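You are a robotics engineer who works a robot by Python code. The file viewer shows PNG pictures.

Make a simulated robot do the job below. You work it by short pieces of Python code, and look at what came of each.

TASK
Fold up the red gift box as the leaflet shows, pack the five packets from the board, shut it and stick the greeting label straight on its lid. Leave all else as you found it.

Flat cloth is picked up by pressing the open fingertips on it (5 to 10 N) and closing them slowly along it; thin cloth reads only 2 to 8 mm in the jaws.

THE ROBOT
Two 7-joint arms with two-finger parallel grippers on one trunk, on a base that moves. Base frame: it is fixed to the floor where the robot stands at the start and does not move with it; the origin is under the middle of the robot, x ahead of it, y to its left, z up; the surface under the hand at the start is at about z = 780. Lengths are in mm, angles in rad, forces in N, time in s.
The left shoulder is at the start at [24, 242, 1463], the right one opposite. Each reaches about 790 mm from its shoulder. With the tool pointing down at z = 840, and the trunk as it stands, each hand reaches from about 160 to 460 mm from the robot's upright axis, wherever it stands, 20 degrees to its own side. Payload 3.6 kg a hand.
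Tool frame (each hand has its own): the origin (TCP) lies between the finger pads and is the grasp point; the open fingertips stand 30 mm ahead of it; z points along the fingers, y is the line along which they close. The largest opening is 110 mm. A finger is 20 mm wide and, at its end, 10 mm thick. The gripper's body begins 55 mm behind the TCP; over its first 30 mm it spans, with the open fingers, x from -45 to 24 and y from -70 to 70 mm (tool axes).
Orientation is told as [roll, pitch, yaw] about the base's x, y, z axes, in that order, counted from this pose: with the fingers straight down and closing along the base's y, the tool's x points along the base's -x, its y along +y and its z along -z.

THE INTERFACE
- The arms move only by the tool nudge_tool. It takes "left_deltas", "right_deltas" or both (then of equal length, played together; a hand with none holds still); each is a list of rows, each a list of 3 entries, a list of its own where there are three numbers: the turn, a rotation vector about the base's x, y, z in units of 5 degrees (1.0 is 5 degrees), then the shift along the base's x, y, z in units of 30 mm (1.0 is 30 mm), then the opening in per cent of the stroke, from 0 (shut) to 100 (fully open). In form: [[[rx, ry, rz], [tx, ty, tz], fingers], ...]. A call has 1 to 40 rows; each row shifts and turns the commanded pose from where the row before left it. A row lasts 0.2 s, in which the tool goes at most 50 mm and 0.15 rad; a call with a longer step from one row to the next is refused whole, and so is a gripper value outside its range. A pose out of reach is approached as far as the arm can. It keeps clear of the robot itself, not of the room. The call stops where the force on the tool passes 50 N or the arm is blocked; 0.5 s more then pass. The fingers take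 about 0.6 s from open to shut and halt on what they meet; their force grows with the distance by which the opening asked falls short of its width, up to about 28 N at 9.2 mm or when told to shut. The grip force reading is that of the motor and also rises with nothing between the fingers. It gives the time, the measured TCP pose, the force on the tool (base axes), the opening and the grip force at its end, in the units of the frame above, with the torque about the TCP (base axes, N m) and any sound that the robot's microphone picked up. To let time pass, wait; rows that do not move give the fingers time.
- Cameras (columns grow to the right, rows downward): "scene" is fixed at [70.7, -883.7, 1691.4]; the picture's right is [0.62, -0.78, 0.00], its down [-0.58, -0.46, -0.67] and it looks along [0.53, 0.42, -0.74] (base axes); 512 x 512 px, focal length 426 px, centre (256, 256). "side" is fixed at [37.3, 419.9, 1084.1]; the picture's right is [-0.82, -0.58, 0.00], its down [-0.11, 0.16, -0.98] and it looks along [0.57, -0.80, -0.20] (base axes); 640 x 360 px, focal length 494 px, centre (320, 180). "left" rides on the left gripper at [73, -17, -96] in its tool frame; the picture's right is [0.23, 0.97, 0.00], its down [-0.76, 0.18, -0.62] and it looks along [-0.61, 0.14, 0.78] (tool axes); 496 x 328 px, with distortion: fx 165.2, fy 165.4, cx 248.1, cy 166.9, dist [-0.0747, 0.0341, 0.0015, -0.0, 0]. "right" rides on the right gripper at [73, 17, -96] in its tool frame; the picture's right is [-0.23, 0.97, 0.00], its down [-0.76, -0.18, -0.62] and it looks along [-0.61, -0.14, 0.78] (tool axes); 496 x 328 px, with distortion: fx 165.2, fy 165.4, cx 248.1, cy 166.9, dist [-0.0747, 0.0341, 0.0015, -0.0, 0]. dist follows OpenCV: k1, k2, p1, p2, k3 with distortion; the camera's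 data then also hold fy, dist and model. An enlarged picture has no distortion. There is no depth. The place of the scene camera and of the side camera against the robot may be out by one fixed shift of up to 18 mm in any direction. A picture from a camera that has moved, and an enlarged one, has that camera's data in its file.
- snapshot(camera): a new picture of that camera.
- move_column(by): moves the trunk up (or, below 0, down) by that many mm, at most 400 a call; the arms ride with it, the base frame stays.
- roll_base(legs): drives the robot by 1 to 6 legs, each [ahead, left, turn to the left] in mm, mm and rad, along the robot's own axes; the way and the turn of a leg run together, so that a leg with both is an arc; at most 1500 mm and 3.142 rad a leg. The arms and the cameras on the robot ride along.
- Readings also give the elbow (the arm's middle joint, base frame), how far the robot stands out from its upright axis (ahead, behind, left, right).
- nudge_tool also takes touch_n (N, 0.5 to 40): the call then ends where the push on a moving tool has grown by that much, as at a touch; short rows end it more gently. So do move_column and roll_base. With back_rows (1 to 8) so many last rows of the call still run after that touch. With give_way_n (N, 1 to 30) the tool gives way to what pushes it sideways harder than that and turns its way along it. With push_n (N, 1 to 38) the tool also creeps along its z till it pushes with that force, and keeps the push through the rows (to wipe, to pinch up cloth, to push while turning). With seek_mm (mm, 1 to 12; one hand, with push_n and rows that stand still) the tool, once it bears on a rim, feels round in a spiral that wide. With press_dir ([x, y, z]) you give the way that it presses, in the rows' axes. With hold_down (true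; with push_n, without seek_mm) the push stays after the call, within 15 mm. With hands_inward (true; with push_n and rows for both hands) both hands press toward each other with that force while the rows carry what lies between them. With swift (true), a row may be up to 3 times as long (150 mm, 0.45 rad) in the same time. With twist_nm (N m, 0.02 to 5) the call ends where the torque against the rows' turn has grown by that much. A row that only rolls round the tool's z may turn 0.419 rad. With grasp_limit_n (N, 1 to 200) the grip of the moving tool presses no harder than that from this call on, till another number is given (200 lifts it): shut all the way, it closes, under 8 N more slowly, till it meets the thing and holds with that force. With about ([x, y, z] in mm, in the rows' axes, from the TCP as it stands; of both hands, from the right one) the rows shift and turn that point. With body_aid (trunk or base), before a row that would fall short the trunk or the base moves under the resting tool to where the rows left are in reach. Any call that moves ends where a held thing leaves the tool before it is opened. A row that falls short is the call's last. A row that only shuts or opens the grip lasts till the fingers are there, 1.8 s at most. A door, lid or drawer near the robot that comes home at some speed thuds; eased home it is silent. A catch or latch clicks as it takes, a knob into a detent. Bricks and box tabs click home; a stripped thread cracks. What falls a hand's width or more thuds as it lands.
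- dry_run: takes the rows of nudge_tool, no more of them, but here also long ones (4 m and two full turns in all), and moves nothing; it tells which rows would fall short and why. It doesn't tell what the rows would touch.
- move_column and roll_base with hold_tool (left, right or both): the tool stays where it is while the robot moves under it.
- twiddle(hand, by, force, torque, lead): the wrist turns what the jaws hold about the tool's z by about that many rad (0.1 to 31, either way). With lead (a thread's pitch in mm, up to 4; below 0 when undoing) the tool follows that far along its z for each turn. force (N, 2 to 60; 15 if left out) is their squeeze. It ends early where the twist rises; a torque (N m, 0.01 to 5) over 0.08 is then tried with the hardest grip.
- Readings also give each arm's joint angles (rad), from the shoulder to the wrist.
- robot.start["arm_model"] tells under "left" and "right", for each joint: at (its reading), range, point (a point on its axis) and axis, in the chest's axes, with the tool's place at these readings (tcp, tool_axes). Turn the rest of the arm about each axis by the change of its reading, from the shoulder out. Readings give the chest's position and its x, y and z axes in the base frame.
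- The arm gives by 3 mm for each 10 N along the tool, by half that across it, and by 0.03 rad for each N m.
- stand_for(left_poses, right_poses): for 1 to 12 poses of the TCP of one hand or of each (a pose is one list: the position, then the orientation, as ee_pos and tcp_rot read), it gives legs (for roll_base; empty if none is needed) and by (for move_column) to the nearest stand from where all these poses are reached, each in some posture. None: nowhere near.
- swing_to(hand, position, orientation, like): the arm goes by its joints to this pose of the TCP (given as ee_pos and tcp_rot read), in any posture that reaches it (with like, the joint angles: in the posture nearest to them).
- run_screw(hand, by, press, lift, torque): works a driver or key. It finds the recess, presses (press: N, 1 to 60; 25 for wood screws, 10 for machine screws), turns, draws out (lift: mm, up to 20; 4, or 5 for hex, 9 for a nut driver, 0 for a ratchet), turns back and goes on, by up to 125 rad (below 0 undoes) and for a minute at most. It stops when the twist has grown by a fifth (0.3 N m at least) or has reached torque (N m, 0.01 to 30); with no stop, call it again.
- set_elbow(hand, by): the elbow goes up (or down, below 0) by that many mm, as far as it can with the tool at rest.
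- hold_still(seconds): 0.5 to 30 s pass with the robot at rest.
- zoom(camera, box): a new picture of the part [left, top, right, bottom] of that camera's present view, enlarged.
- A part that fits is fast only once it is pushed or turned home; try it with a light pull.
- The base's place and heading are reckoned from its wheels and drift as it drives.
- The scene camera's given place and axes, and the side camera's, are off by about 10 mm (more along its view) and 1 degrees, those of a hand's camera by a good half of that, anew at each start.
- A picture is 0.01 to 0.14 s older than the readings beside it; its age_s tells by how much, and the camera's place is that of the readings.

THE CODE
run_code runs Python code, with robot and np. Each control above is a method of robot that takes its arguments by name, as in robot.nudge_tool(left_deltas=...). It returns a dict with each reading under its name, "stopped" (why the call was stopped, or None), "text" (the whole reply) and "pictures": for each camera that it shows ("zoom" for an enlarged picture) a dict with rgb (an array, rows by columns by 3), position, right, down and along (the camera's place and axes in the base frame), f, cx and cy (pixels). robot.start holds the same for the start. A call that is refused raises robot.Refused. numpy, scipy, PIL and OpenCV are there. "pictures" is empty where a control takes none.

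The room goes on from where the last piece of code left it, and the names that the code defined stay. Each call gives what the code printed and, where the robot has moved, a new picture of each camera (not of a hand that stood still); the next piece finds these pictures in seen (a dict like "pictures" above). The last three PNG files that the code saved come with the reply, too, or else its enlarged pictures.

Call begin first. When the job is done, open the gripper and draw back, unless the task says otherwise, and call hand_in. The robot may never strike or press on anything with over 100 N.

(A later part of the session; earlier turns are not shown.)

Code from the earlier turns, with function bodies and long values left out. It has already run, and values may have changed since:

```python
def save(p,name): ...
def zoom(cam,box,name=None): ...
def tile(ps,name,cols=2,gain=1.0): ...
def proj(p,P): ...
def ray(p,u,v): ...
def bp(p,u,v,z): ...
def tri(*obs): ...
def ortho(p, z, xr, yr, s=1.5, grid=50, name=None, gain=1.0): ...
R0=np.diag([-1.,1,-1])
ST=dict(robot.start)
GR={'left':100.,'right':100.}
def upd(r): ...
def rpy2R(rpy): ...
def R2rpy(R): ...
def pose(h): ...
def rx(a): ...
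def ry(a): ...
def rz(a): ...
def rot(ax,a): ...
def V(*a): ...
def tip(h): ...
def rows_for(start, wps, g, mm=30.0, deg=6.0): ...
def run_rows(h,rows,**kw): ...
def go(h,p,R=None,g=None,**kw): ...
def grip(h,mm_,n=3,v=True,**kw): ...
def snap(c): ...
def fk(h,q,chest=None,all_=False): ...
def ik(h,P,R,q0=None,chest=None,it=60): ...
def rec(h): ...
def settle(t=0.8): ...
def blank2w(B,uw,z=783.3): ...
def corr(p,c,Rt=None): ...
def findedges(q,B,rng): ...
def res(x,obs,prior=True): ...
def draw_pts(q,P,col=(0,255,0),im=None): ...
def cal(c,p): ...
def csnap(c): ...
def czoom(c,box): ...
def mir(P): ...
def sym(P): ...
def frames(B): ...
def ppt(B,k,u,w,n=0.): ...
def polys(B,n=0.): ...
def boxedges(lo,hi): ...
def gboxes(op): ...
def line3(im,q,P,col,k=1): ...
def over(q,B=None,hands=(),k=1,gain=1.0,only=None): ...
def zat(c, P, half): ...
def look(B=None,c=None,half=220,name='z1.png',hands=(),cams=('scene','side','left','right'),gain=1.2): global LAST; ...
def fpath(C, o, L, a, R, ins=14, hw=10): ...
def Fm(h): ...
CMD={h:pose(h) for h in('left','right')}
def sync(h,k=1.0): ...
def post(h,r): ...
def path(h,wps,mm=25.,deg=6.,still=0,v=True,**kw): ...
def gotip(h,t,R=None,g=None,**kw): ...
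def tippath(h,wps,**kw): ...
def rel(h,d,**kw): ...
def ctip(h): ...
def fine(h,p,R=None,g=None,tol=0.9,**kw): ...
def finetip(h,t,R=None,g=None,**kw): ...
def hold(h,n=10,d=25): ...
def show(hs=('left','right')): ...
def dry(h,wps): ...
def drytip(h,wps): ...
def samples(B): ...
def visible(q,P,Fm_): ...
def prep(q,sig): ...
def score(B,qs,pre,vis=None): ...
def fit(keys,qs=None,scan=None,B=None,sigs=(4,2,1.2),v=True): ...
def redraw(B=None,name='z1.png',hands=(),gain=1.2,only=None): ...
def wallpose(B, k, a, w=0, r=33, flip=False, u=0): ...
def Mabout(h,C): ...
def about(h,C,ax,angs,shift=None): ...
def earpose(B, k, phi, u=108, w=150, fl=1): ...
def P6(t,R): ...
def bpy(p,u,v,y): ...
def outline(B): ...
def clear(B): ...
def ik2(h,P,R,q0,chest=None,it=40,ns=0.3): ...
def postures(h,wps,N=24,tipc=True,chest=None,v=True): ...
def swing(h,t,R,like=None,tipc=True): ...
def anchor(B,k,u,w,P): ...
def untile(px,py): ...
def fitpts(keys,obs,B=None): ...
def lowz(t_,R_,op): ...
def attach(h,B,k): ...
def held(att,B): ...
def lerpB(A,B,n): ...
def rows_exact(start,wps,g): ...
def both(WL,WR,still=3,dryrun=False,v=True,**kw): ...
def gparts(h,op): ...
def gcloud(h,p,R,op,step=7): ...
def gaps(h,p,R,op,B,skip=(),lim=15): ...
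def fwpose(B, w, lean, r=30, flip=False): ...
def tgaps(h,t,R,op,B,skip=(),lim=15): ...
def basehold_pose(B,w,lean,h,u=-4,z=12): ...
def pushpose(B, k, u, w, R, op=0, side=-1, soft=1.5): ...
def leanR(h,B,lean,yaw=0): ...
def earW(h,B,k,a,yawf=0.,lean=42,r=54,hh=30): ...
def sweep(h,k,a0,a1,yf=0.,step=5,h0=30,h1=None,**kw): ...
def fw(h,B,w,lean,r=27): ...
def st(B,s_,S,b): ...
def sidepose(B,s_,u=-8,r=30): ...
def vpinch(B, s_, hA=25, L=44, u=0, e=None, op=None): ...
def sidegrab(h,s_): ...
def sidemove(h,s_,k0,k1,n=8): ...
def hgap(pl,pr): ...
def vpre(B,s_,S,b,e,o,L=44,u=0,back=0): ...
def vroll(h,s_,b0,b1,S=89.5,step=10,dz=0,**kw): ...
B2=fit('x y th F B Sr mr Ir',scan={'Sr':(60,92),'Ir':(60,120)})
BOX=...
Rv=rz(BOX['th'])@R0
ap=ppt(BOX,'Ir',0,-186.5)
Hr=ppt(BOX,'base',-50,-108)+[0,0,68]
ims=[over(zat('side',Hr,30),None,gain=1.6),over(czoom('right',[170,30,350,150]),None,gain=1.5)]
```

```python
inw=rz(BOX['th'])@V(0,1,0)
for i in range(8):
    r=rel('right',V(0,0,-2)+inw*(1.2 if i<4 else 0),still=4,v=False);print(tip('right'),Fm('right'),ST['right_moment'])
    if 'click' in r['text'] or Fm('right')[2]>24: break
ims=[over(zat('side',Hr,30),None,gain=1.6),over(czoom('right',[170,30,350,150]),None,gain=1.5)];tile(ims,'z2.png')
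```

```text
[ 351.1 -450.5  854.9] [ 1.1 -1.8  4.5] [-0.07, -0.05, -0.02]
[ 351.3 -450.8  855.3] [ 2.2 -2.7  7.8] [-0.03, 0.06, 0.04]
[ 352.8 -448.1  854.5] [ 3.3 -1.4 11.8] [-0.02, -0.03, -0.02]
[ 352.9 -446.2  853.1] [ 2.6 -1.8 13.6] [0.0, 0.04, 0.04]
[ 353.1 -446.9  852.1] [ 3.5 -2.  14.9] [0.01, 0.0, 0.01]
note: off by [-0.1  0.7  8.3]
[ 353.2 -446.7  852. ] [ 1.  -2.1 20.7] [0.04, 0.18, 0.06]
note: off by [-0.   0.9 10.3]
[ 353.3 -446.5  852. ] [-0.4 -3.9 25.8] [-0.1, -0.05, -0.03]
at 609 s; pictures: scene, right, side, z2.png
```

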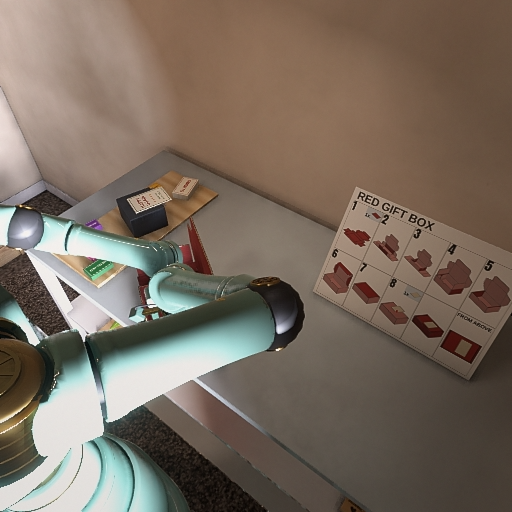

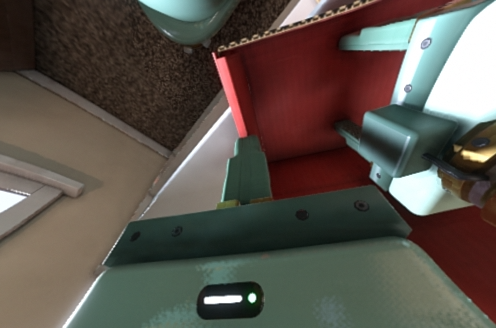

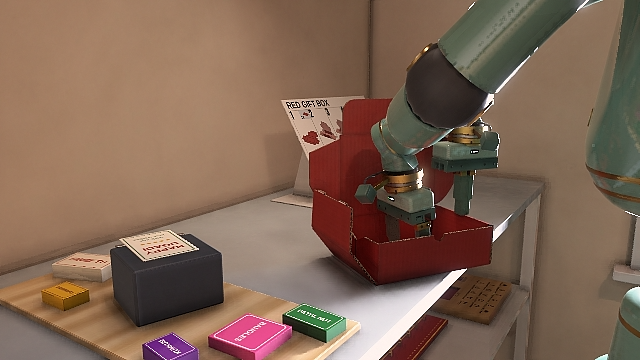

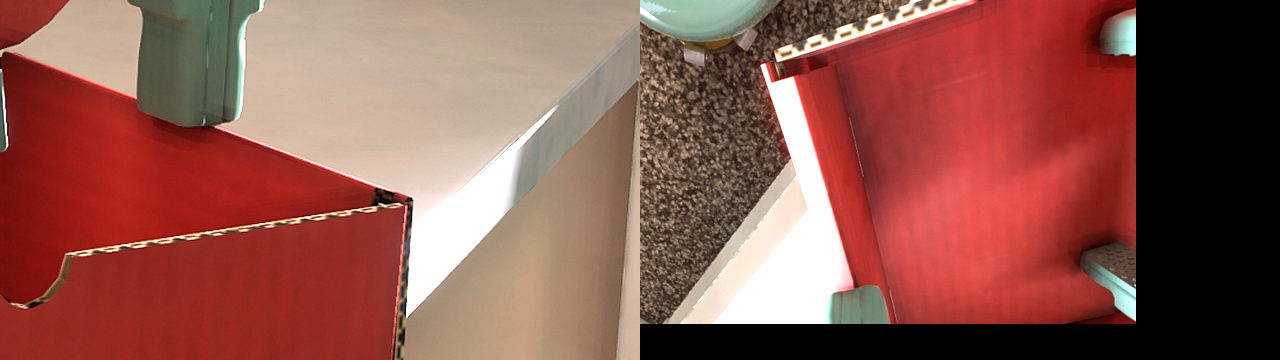

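```python
rel('right',[0,0,14],still=2,v=False);sync('right');rel('right',[0,0,15],still=2,v=False)
ims=[over(zat('side',Hr,30),None,gain=1.6),over(czoom('right',[170,30,350,150]),None,gain=1.5)]
BOX.update(Sr=90,mr=85,Ir=90)
t_,R_,o_=vpinch(st(BOX,'r',90,180),'r',hA=16,L=53)
gotip('right',V(t_[0],t_[1],868),R_,60,still=2,v=False)
finetip('right',t_,R_,mm=12)
for g in (45,30,20,14,10,6,0):
    r=grip('right',g,n=3)
    if 'click' in r['text']: print(r['text'])
ims+=[over(zat('side',Hr,30),None,gain=1.6),over(czoom('right',[170,30,350,150]),None,gain=1.5)];tile(ims,'z2.png')
```

```text
R tip [ 350.8 -448.8  797.3] rpy [  1.1  -0.1 -31.6] F [ 0.3  0.  -0.5] M [-0.02, -0.01, -0.01] op 45.0 g 0.0 
R tip [ 351.5 -451.2  796.3] rpy [  1.1  -0.1 -31.6] F [ 1.2  0.5 -0.2] M [-0.04, -0.01, 0.0] op 30.3 g 0.5 
R tip [ 352.2 -450.   797.9] rpy [  1.3  -0.1 -31.6] F [-0.6  0.   0.9] M [0.0, 0.02, 0.02] op 20.3 g 0.5 
R tip [ 352.  -449.9  797.9] rpy [  1.2  -0.1 -31.5] F [0.8 0.7 0.1] M [0.02, -0.03, 0.01] op 14.4 g 0.3 
R tip [ 352.8 -448.9  798.8] rpy [  1.2  -0.1 -31.5] F [1.4 3.1 0.3] M [-0.04, 0.03, 0.01] op 11.0 g 1.6 
R tip [ 352.5 -449.2  798.9] rpy [  0.6  -0.1 -31.2] F [2.4 3.2 0. ] M [-0.25, 0.35, 0.11] op 9.4 g 9.7 
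R tip [ 352.4 -449.4  798.9] rpy [  0.3  -0.1 -31.2] F [ 2.   1.4 -0.2] M [-0.39, 0.49, 0.36] op 8.8 g 27.8
at 620 s; pictures: scene, right, side, z2.png
```

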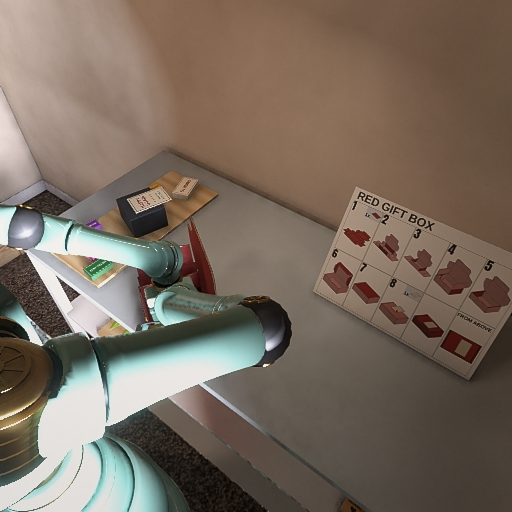

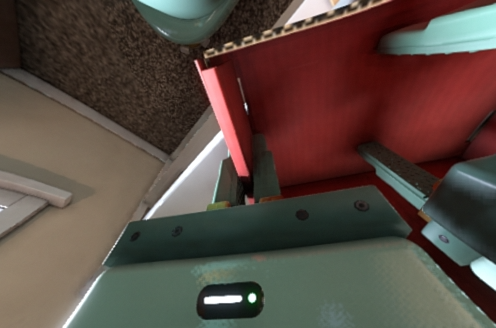

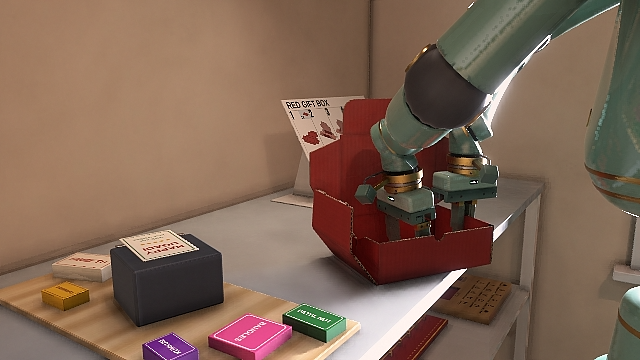

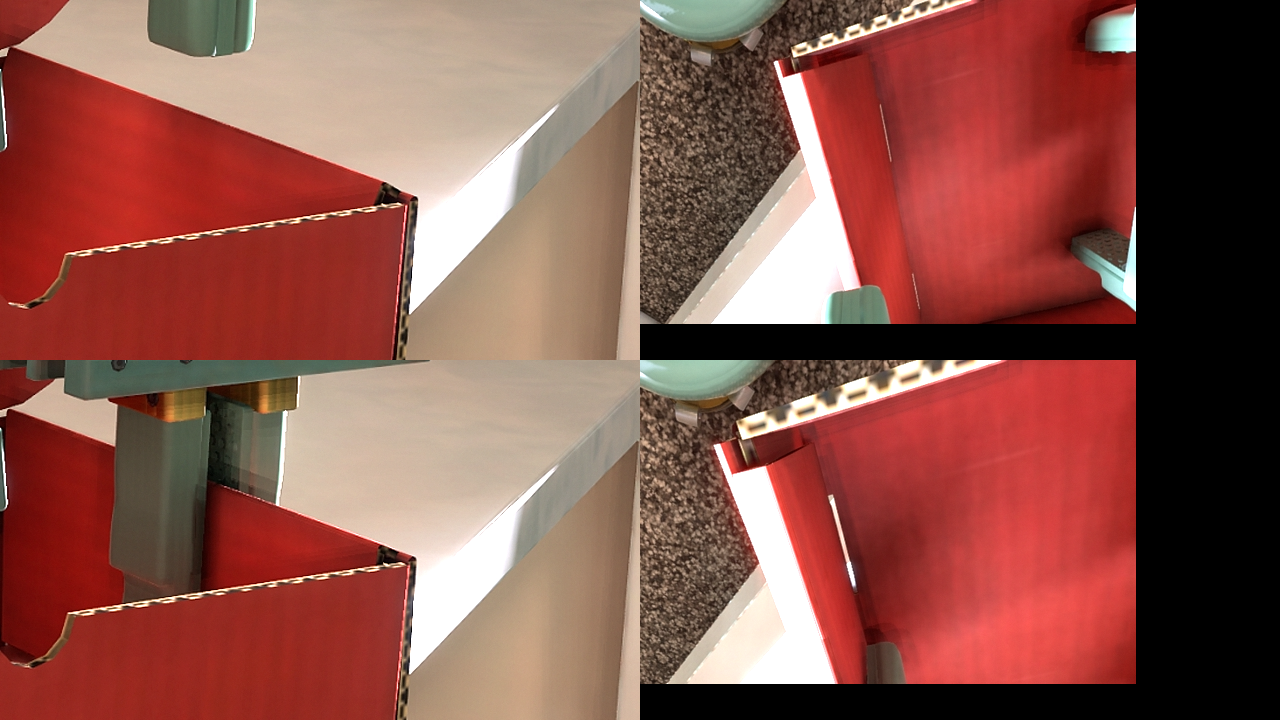

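```python
ims=[over(czoom('right',[205,60,285,130]),None,gain=1.5)]
for g in (6,12,20,32): r=grip('right',g,n=3)
ims+=[over(czoom('right',[205,60,285,130]),None,gain=1.5),over(zat('side',Hr,30),None,gain=1.6)];tile(ims,'z2.png')
```

```text
R tip [ 352.4 -449.2  798.9] rpy [  0.7   0.  -31.4] F [2.5 2.6 0.9] M [-0.43, 0.02, 0.11] op 9.3 g 10.5 
R tip [ 352.1 -449.9  797.7] rpy [  1.2  -0.3 -31.4] F [ 0.   0.4 -0.7] M [0.04, 0.0, 0.01] op 12.4 g 0.7 
R tip [ 351.9 -449.9  797.6] rpy [  1.2  -0.3 -31.4] F [0.1 0.1 0.1] M [0.02, -0.02, -0.03] op 20.6 g 0.2 
R tip [ 350.6 -448.9  797.1] rpy [  1.3   0.  -31.4] F [ 0.   0.3 -0.2] M [-0.02, 0.01, 0.05] op 32.2 g 0.0
at 624 s; pictures: scene, right, side, z2.png
```

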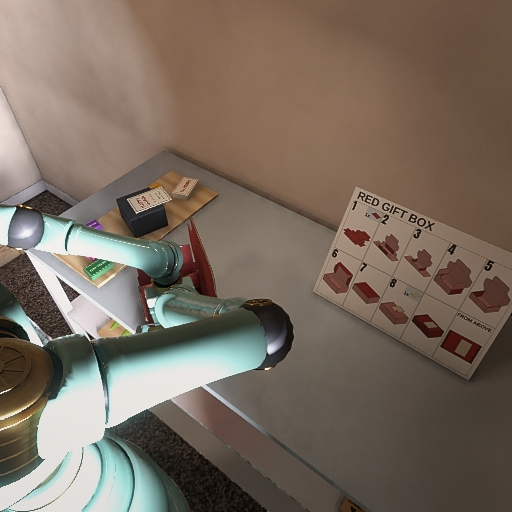

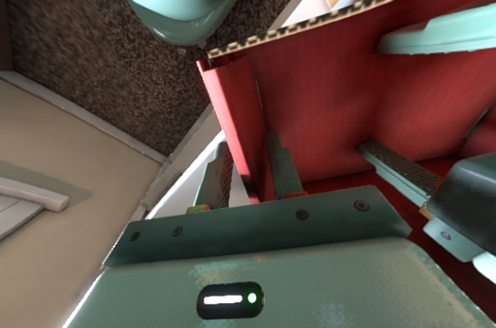

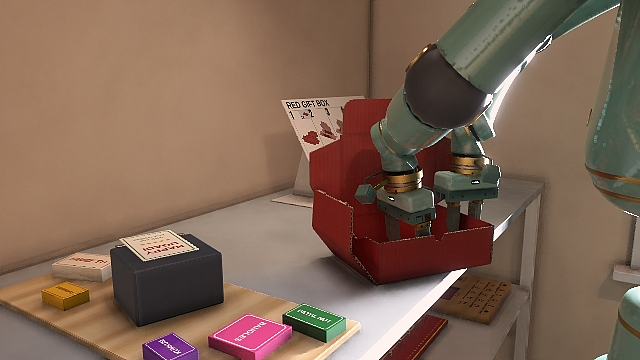

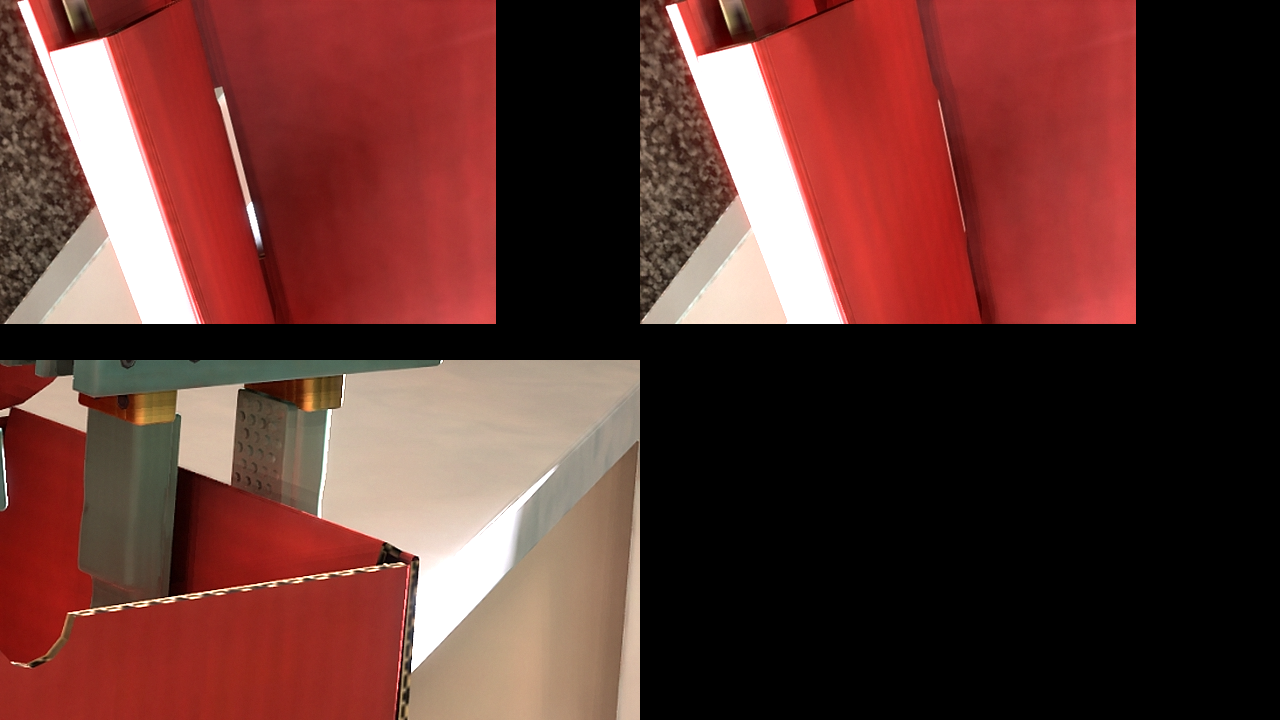

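```python
import inspect
print(BOX)
for h in ['left','right']:
    print(h, tip(h), R2rpy(pose(h)[1]) if True else None, GR[h])
look(BOX)
```

```text
{'x': 409, 'y': -355, 'th': -31.5, 'z': 781.7, 'F': 90.5, 'B': 89, 'lid': 1.181020165881928, 'T': 0.0, 'eFl': 90.02593705778686, 'eBl': 92.59675448532822, 'Sl': 50.84483441336583, 'ml': 21.298659387124918, 'Il': 21.22263781225918, 'fl': 0.0, 'eFr': 95.79959862820314, 'eBr': 90.4666491089619, 'Sr': 90, 'mr': 85, 'Ir': 90, 'fr': 0.0, 'pitch': 0, 'roll': 0}
left [ 407.1 -344.9  783.6] [ 0.  -0.1 -2.1] 72
right [ 350.6 -448.9  797.1] [ 0.   0.  -0.5] 29.09090909090909
at 624 s; pictures: z1.png
```

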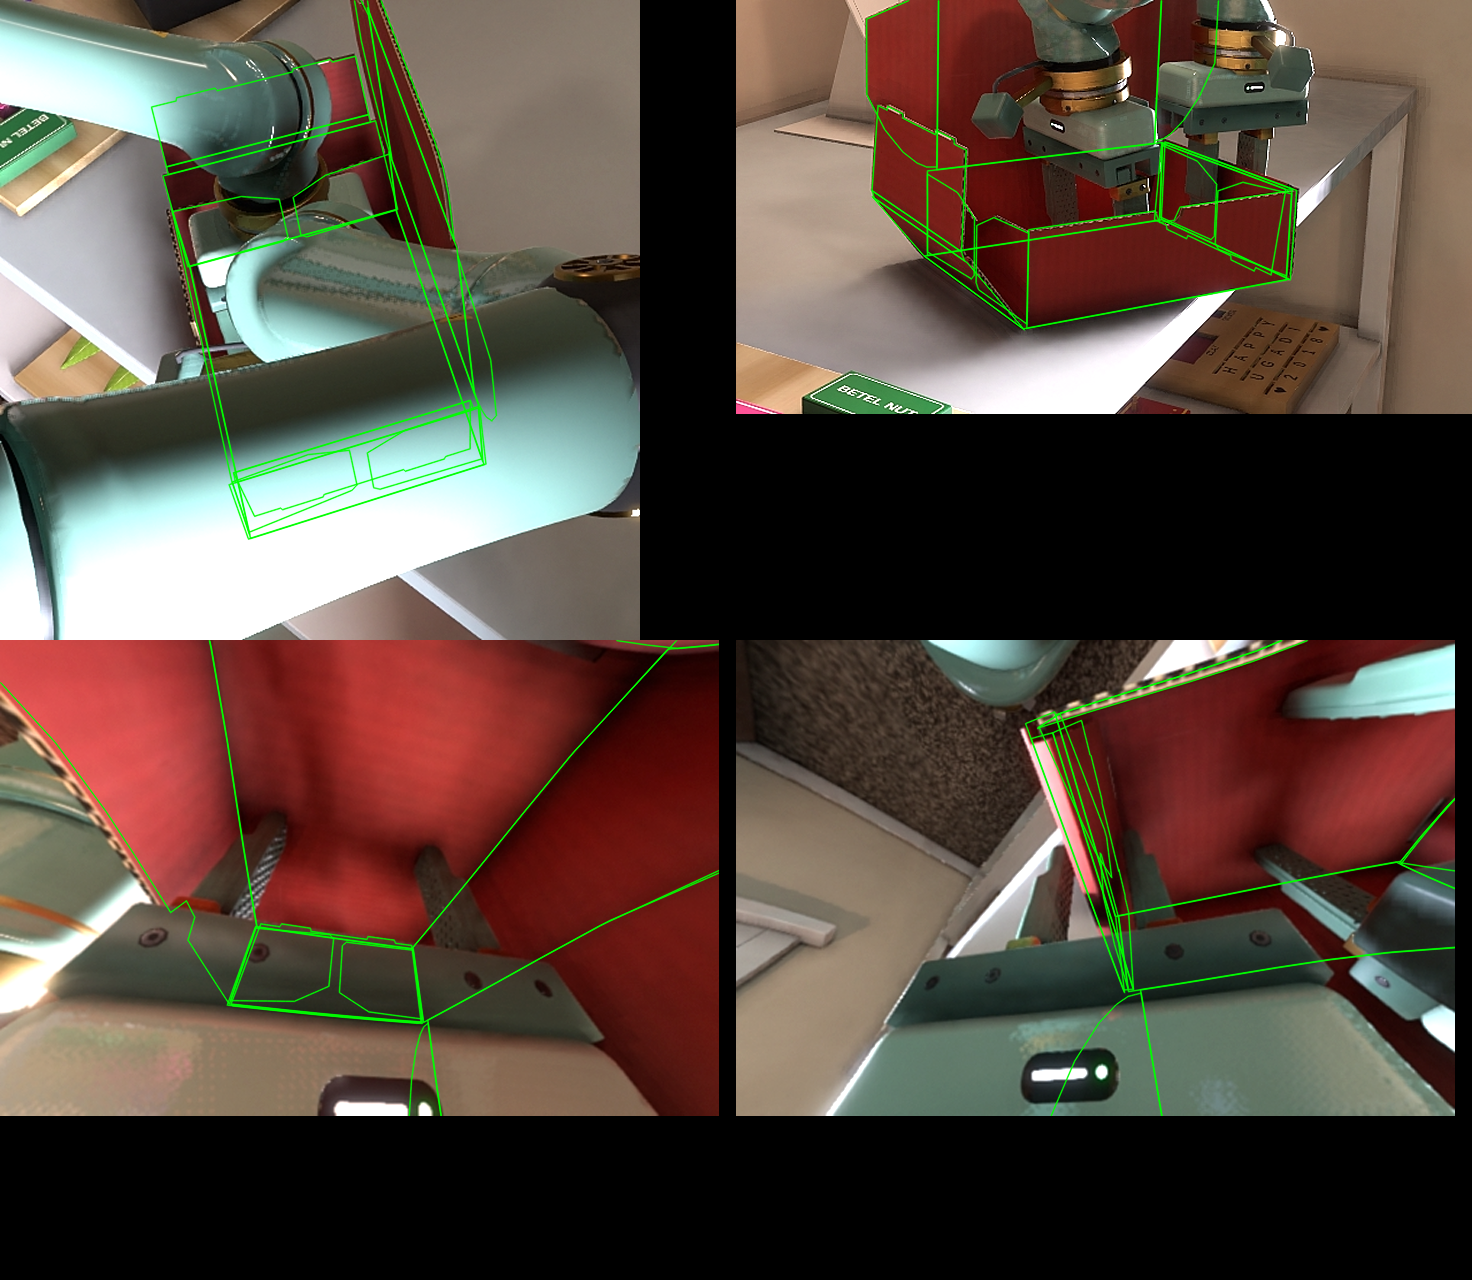

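```python
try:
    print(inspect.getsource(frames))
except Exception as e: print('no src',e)
import dis
fr=frames(BOX)
print(type(fr), list(fr.keys()))
print(fr['base'])
for k in ['Sr','mr','Ir']:
    print(k, fr[k])
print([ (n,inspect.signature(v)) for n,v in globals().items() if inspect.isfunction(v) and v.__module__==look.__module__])
print(Hr)
```

```text
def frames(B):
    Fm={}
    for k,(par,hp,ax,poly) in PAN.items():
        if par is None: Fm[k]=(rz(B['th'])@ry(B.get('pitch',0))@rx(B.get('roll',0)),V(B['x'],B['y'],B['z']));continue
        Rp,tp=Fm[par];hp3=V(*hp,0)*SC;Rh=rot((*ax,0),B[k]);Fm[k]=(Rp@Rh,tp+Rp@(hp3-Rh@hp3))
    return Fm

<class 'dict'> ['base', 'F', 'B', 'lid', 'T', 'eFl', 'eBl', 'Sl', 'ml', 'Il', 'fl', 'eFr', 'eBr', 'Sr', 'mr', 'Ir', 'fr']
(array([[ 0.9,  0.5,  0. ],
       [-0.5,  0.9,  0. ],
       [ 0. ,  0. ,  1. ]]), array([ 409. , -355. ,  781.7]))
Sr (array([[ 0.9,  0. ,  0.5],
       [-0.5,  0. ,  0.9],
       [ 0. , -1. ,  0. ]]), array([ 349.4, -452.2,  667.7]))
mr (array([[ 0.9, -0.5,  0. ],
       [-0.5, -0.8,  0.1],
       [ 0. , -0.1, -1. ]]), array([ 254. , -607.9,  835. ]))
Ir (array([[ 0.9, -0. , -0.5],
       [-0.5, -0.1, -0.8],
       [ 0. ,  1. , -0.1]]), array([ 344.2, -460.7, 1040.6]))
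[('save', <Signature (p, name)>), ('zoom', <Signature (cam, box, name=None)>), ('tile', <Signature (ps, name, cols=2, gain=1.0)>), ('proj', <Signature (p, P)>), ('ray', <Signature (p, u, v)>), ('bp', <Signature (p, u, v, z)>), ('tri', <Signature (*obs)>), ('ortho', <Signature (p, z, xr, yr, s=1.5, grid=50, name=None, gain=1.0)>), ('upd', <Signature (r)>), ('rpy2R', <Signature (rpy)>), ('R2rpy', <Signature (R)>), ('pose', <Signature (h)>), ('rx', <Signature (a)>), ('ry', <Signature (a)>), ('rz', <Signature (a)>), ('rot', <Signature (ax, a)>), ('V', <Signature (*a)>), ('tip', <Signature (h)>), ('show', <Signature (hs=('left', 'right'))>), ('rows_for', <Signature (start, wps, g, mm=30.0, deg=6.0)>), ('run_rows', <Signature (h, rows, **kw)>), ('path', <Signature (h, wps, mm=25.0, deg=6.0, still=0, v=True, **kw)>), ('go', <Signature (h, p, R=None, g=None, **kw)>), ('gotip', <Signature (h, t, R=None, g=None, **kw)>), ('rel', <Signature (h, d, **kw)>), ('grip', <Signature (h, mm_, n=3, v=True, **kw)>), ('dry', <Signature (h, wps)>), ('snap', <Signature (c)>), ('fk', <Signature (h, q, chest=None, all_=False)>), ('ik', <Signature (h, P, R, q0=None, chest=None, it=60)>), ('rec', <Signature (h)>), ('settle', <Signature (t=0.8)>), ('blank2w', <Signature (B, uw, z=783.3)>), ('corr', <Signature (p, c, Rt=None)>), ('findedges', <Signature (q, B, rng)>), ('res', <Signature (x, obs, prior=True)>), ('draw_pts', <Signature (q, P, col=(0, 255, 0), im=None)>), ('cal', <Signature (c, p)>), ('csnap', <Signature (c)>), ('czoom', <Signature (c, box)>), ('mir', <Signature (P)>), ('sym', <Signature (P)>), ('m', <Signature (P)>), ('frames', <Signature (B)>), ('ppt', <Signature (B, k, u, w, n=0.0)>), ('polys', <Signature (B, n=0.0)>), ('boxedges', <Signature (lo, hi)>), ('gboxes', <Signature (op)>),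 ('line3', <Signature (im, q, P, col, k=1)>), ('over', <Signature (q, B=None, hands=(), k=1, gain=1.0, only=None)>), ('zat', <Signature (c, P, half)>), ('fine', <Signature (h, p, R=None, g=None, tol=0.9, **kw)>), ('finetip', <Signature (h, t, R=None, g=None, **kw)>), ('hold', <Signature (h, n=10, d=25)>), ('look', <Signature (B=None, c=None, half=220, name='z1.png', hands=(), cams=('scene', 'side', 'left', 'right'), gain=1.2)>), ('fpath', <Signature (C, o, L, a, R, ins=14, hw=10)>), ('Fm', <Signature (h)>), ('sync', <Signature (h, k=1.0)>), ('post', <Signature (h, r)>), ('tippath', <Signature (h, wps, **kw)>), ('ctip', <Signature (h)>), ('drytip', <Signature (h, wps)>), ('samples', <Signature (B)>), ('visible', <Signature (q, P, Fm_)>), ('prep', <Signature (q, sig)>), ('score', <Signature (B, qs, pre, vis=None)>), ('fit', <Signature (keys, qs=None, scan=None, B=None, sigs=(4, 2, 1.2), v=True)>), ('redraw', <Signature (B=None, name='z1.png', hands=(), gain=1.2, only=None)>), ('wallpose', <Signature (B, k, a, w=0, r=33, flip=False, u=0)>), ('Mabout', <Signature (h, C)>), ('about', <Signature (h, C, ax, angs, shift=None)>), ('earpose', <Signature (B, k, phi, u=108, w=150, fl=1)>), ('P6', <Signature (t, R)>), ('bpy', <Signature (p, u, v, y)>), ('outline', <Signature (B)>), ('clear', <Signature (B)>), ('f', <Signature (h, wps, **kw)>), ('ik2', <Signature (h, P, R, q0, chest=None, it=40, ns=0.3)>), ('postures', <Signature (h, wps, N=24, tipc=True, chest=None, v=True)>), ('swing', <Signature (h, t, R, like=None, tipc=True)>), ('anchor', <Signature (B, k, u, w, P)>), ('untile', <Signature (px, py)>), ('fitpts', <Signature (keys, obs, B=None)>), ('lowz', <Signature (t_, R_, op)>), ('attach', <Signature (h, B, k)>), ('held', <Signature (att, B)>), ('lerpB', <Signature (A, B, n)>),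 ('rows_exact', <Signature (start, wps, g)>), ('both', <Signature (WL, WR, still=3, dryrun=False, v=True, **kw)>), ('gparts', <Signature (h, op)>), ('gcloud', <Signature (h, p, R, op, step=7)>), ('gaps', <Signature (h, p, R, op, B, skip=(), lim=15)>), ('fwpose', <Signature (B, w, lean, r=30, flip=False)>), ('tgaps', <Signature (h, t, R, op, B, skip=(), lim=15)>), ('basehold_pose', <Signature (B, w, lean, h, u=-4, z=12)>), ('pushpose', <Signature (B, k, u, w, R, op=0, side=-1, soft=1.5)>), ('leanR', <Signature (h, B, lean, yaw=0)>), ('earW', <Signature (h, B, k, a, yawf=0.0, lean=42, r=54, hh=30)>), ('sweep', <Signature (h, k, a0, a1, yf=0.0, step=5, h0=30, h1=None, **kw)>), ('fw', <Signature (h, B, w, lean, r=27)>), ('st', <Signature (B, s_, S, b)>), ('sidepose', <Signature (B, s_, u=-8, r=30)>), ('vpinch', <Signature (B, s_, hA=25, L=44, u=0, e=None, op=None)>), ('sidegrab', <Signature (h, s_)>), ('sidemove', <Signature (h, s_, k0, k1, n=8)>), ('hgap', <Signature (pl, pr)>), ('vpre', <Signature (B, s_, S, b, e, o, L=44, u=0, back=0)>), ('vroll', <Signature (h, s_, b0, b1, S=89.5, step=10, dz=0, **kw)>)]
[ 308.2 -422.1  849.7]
at 624 s; pictures: none, as the robot has not moved
```

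```python
def loc(P,B=None):
    B=BOX if B is None else B
    return rz(B['th']).T@(np.array(P,float)-V(B['x'],B['y'],0))
def wor(u,w,z,B=None):
    B=BOX if B is None else B
    return rz(B['th'])@V(u,w,z)+V(B['x'],B['y'],0)
print(loc(tip('right')),loc(tip('left')))
Rv=CMD['right'][1].copy();print(rz(BOX['th']).T@Rv)
wax=rz(BOX['th'])@V(0,1,0)
w0=loc(ctip('right'))[1]
for th_ in (25,30,35,40):
    R_=rot(wax,-th_)@Rv
    hz=85*np.cos(np.radians(th_))-24*np.sin(np.radians(th_))
    t_=wor(32,w0,852.5-hz+8)
    print(th_,rz(BOX['th']).T@R_[:,2],t_,tgaps('right',t_,R_,14,BOX,skip=('Sr','Ir','mr','eFr','eBr')),hgap((*pose('left'),79),(t_-30*R_[:,2],R_,14)))
    print(drytip('right',[(t_,R_)]))
print(ST['right_joint angles'])
```

```text
[  -0.8 -110.6  797.1] [ -6.9   7.6 783.6]
[[-1.  0.  0.]
 [ 0.  1.  0.]
 [ 0.  0. -1.]]
25 [ 0.4  0.  -0.9] [ 378.5 -466.   793.6] [(6, 'f1', 'base'), (7, 'f2', 'base'), (8, 'body', 'Ir'), (8, 'body', 'Sr'), (8, 'body', 'mr'), (9, 'f2', 'table')] 25
every row is in reach
30 [ 0.5  0.  -0.9] [ 378.5 -466.   798.9] [(8, 'body', 'Ir'), (8, 'body', 'Sr'), (8, 'body', 'mr'), (8, 'cam', 'Sr'), (9, 'cam', 'Ir'), (11, 'cam', 'F')] 25
every row is in reach
35 [ 0.6  0.  -0.8] [ 378.5 -466.   804.6] [(7, 'cam', 'Ir'), (8, 'body', 'Ir'), (8, 'body', 'Sr'), (8, 'body', 'mr'), (8, 'cam', 'Sr'), (10, 'cam', 'F')] 25
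every row is in reach
40 [ 0.6  0.  -0.8] [ 378.5 -466.   810.8] [(8, 'body', 'Ir'), (8, 'body', 'Sr'), (8, 'body', 'mr'), (8, 'cam', 'Ir'), (8, 'cam', 'Sr'), (10, 'cam', 'F')] 25
every row is in reach
[1.248, 0.346, -2.114, 1.634, 1.375, -1.115, 2.4]
at 624 s; pictures: scene, side
```

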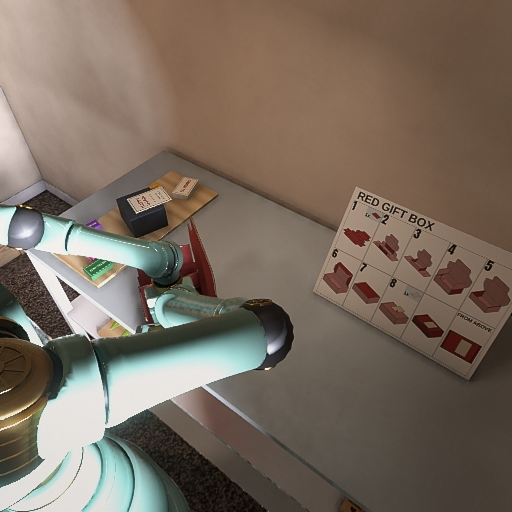

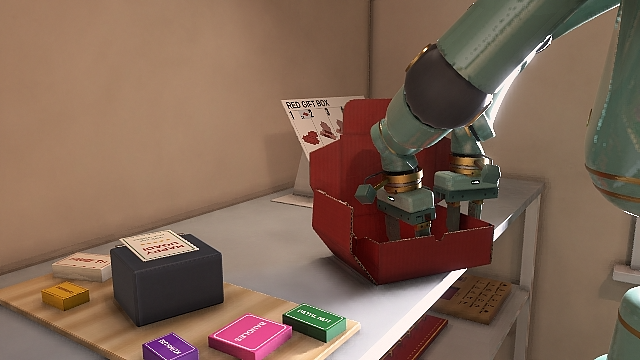

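```python
def snd(r):
    for l in r['text'].split('\n'):
        if any(w in l.lower() for w in('sound','click','heard','thud','micro','crack')): print('>>',l)
_grip=grip
def grip(h,mm_,n=3,v=True,**kw):
    r=_grip(h,mm_,n,v,**kw);snd(r);return r
R33=rot(wax,-33)@Rv
tippath('right',[(wor(10,w0,808),Rv),(wor(15,w0,808),rot(wax,-16)@Rv),(wor(20,w0,807),R33)],mm=10,deg=4,still=3)
for g in (24,18,14): grip('right',g,n=3)
r=rel('right',[0,0,-16],touch_n=4,mm=2)
print(r['text'])
look(BOX,c=wor(0,-110,830),half=130)
```

```text
R tip [ 369.8 -459.7  806.9] rpy [  1.5 -32.8 -31.6] F [ 0.1  0.5 -0.6] M [-0.01, -0.02, 0.03] op 32.2 g 0.0 
R tip [ 369.6 -459.6  806.9] rpy [  1.5 -32.8 -31.6] F [-0.2  1.3  0.3] M [0.05, 0.0, -0.01] op 23.7 g 0.1 
R tip [ 367.3 -459.8  807.8] rpy [  1.5 -32.8 -31.8] F [0.3 0.1 0.8] M [0.0, -0.02, 0.02] op 18.1 g 0.0 
R tip [ 368.9 -459.9  807.7] rpy [  1.1 -32.8 -31.6] F [ 0.1 -0.4  0.6] M [0.04, -0.01, 0.0] op 13.8 g 0.1 
R tip [ 368.6 -458.8  795.1] rpy [  1.1 -32.8 -31.6] F [0.7 0.7 1.4] M [0.01, 0.02, -0.01] op 13.8 g 0.2 STOP: stopped in row 8 (right hand): the force on the tool changed by as muc
clock: 632.2
left_ee_pos: [409.2, -341.3, 813.3]
left_tcp_rot: [0.002, -0.14, -2.113]
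left_force: [-1.3, 0.5, 14.6]
left_still pressing with: 14
left_moment: [0.13, 0.13, -0.09]
left_opening: 79.1
left_grip_force: 0.0
left_joint angles: [0.778, 0.15, -1.293, 1.164, 1.332, -1.527, -0.707]
left_elbow: [256.9, -97.5, 1087.8]
right_ee_pos: [354.5, -450.8, 820.3]
right_tcp_rot: [0.019, -0.572, -0.551]
right_force: [0.7, 0.7, 1.4]
right_moment: [0.01, 0.02, -0.01]
right_opening: 13.8
right_grip_force: 0.2
right_joint angles: [0.85, 0.297, -1.834, 1.644, 0.862, -1.885, 2.838]
right_elbow: [248.0, -661.5, 1096.6]
right joints allow a turn about the tool's z of: [1.222, -6.109]
trunk travel left (down, up): [-431.0, 332.0]
robot x, y, heading: [1.3, -360.5, -0.002]
stands out: [476.0, 274.0, 334.0, 372.0]
chest position: [19.7, -359.6, 1317.9]
chest axes: [[0.9985, -0.0013, -0.0552], [0.0014, 1.0, 0.0001], [0.0552, -0.0002, 0.9985]]
stopped in row 8 (right hand): the force on the tool changed by as much as was asked; the commanded pose now lies on the row's line, as far along as the tool got
at 632 s; pictures: scene, right, side, z1.png
```

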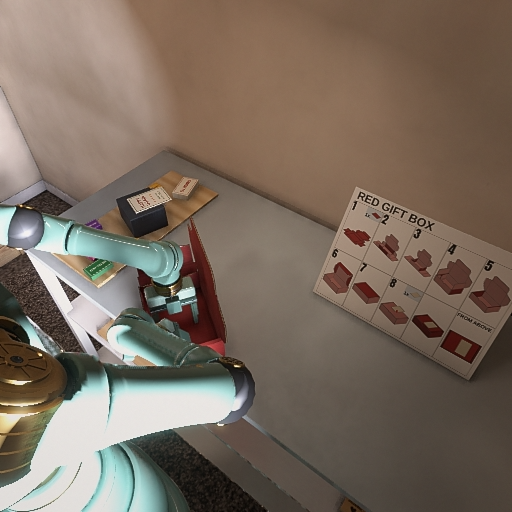

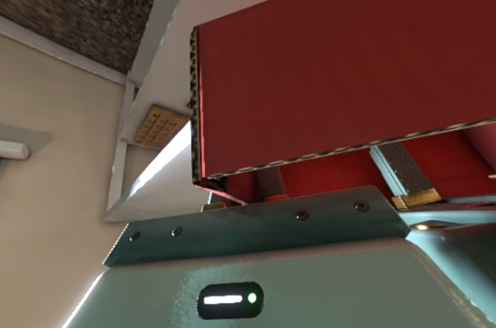

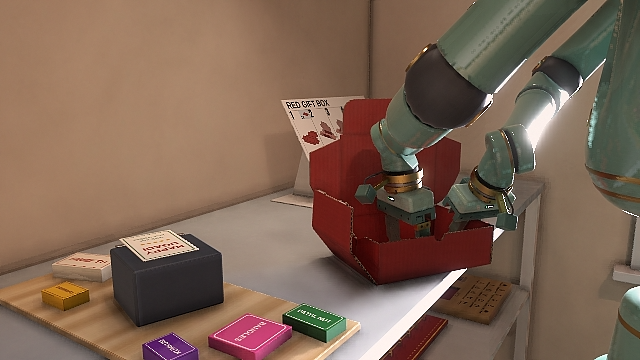

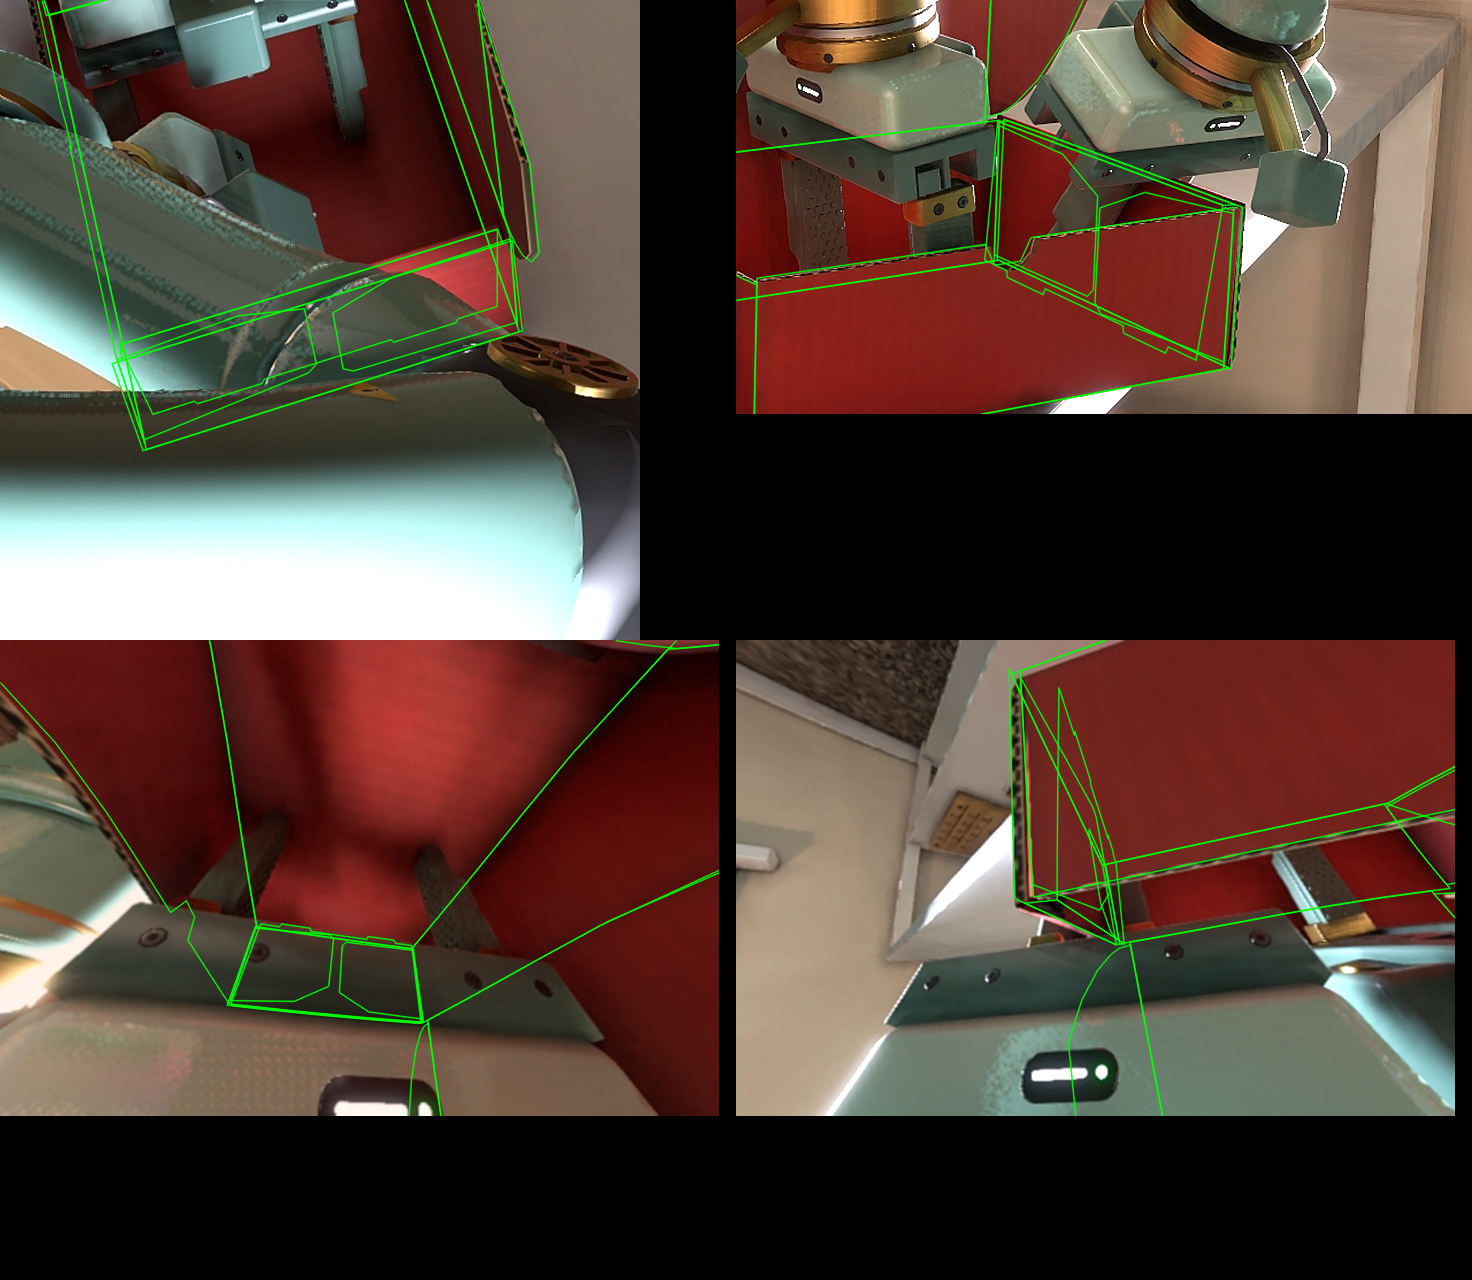

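```python
for i in range(8):
    r=rel('right',[0,0,-1.5],still=3)
    if Fm('right')[2]>16: break
for g in (11,10,9):
    grip('right',g,n=4)
show('left')
q=csnap('right');Pz=wor(-76,-110,850)
tile([zat('right',Pz,25),zat('side',wor(-40,-110,840),60)],'z1.png',gain=1.5)
```

```text
R tip [ 368.6 -458.9  794.6] rpy [  1.  -32.7 -31.6] F [0.  0.9 3.5] M [0.06, 0.11, -0.05] op 13.8 g 0.4 
R tip [ 368.5 -460.7  793.3] rpy [  1.  -32.3 -31.5] F [ 1.5 -0.2  4.3] M [0.15, 0.25, -0.01] op 13.9 g 0.0 
R tip [ 368.6 -459.4  792.5] rpy [  1.1 -32.2 -31.5] F [-0.2  0.6  8.8] M [0.21, 0.32, -0.02] op 14.0 g 0.1 
R tip [ 368.5 -459.   791.9] rpy [  1.3 -31.9 -31.5] F [-0.5  0.  10.9] M [0.34, 0.43, 0.07] op 13.6 g 0.0 
R tip [ 368.2 -457.1  791.2] rpy [  1.3 -31.7 -31.6] F [-0.6 -1.5 13.9] M [0.39, 0.59, 0.05] op 13.6 g 0.1 
R tip [ 368.3 -457.8  790.5] rpy [  1.5 -31.3 -31.5] F [ 1.4 -1.8 17.5] M [0.48, 0.77, 0.03] op 13.6 g 0.2 
R tip [ 368.7 -457.5  790.5] rpy [  1.9 -31.5 -31.6] F [ 1.  -0.7 16.6] M [0.53, 0.8, 0.06] op 11.6 g 2.3 
R tip [ 367.7 -458.1  791.8] rpy [  0.7 -31.1 -31.2] F [ 0.7 -0.2  2. ] M [0.08, 0.19, 0.01] op 9.8 g 1.8 STOP: stopped in row 4 (right hand): the held thing left the tool; the comma
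>> heard: click, click
R tip [ 366.4 -457.7  792.1] rpy [  0.1 -30.9 -30.8] F [-0.6 -0.4  1.7] M [0.11, 0.09, 0.02] op 9.5 g 0.6 STOP: stopped in row 3 (right hand): the held thing left the tool; the comma
L tip [ 407.1 -344.9  783.6] rpy [   0.1   -8.  -121. ] F [-0.5  0.2 13.1] M [0.14, 0.1, -0.1] op 79.1 g 0.0 STOP: stopped in row 3 (right hand): the held thing left the tool; the comma
at 641 s; pictures: scene, right, side, z1.png
```

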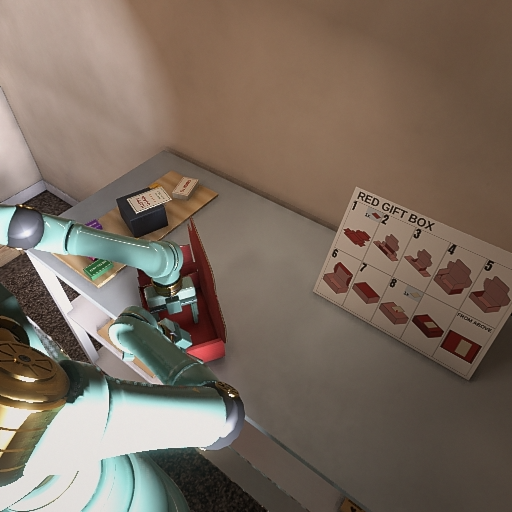

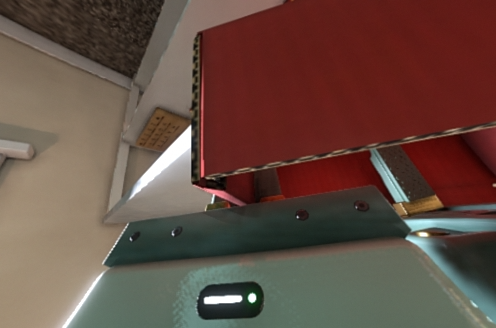

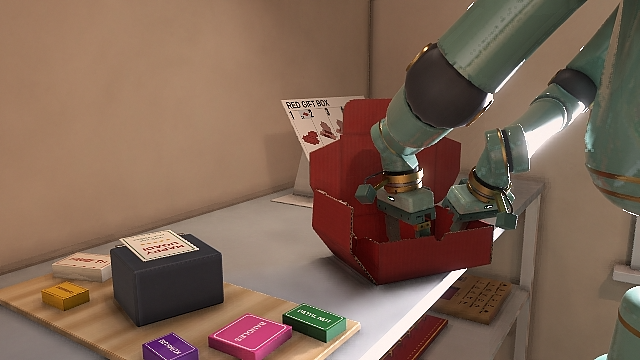

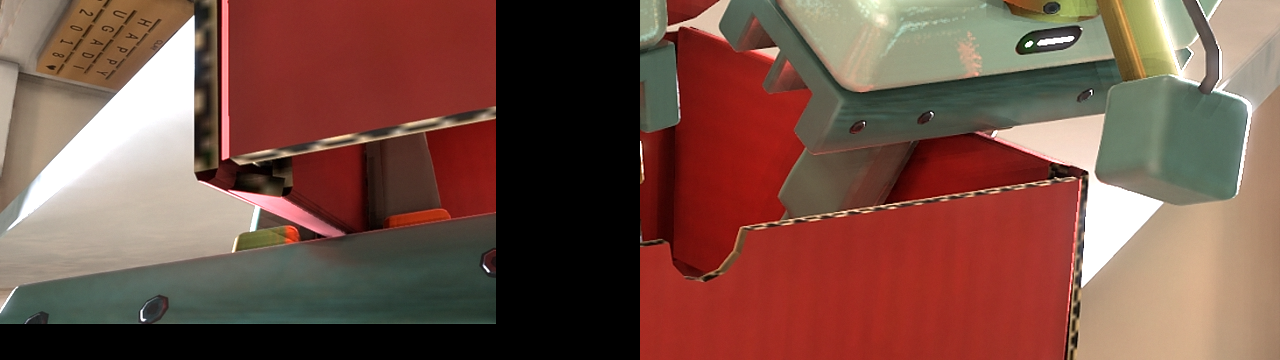

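```python
sync('right')
rel('right',[0,0,3],v=False)
grip('right',34,n=4)
t_=ctip('right')
tippath('right',[(t_+[0,0,25],R33),(wor(0,w0,870),rot(wax,-16)@Rv),(wor(-10,w0,900),Rv)],mm=15,still=3)
BOX.update(Sr=90,mr=90,Ir=90,eFr=90,eBr=90,F=90,B=90)
look(BOX,half=170)
```

```text
R tip [ 367.8 -457.9  794.3] rpy [  0.2 -31.1 -30.8] F [-0.3 -0.1  1.2] M [0.0, 0.0, 0.0] op 34.4 g 0.3 
R tip [ 343.9 -445.5  899.5] rpy [  1.4  -0.1 -31.3] F [-0.4 -0.8  0. ] M [0.0, 0.01, 0.01] op 34.4 g 0.1
at 646 s; pictures: scene, right, side, z1.png
```

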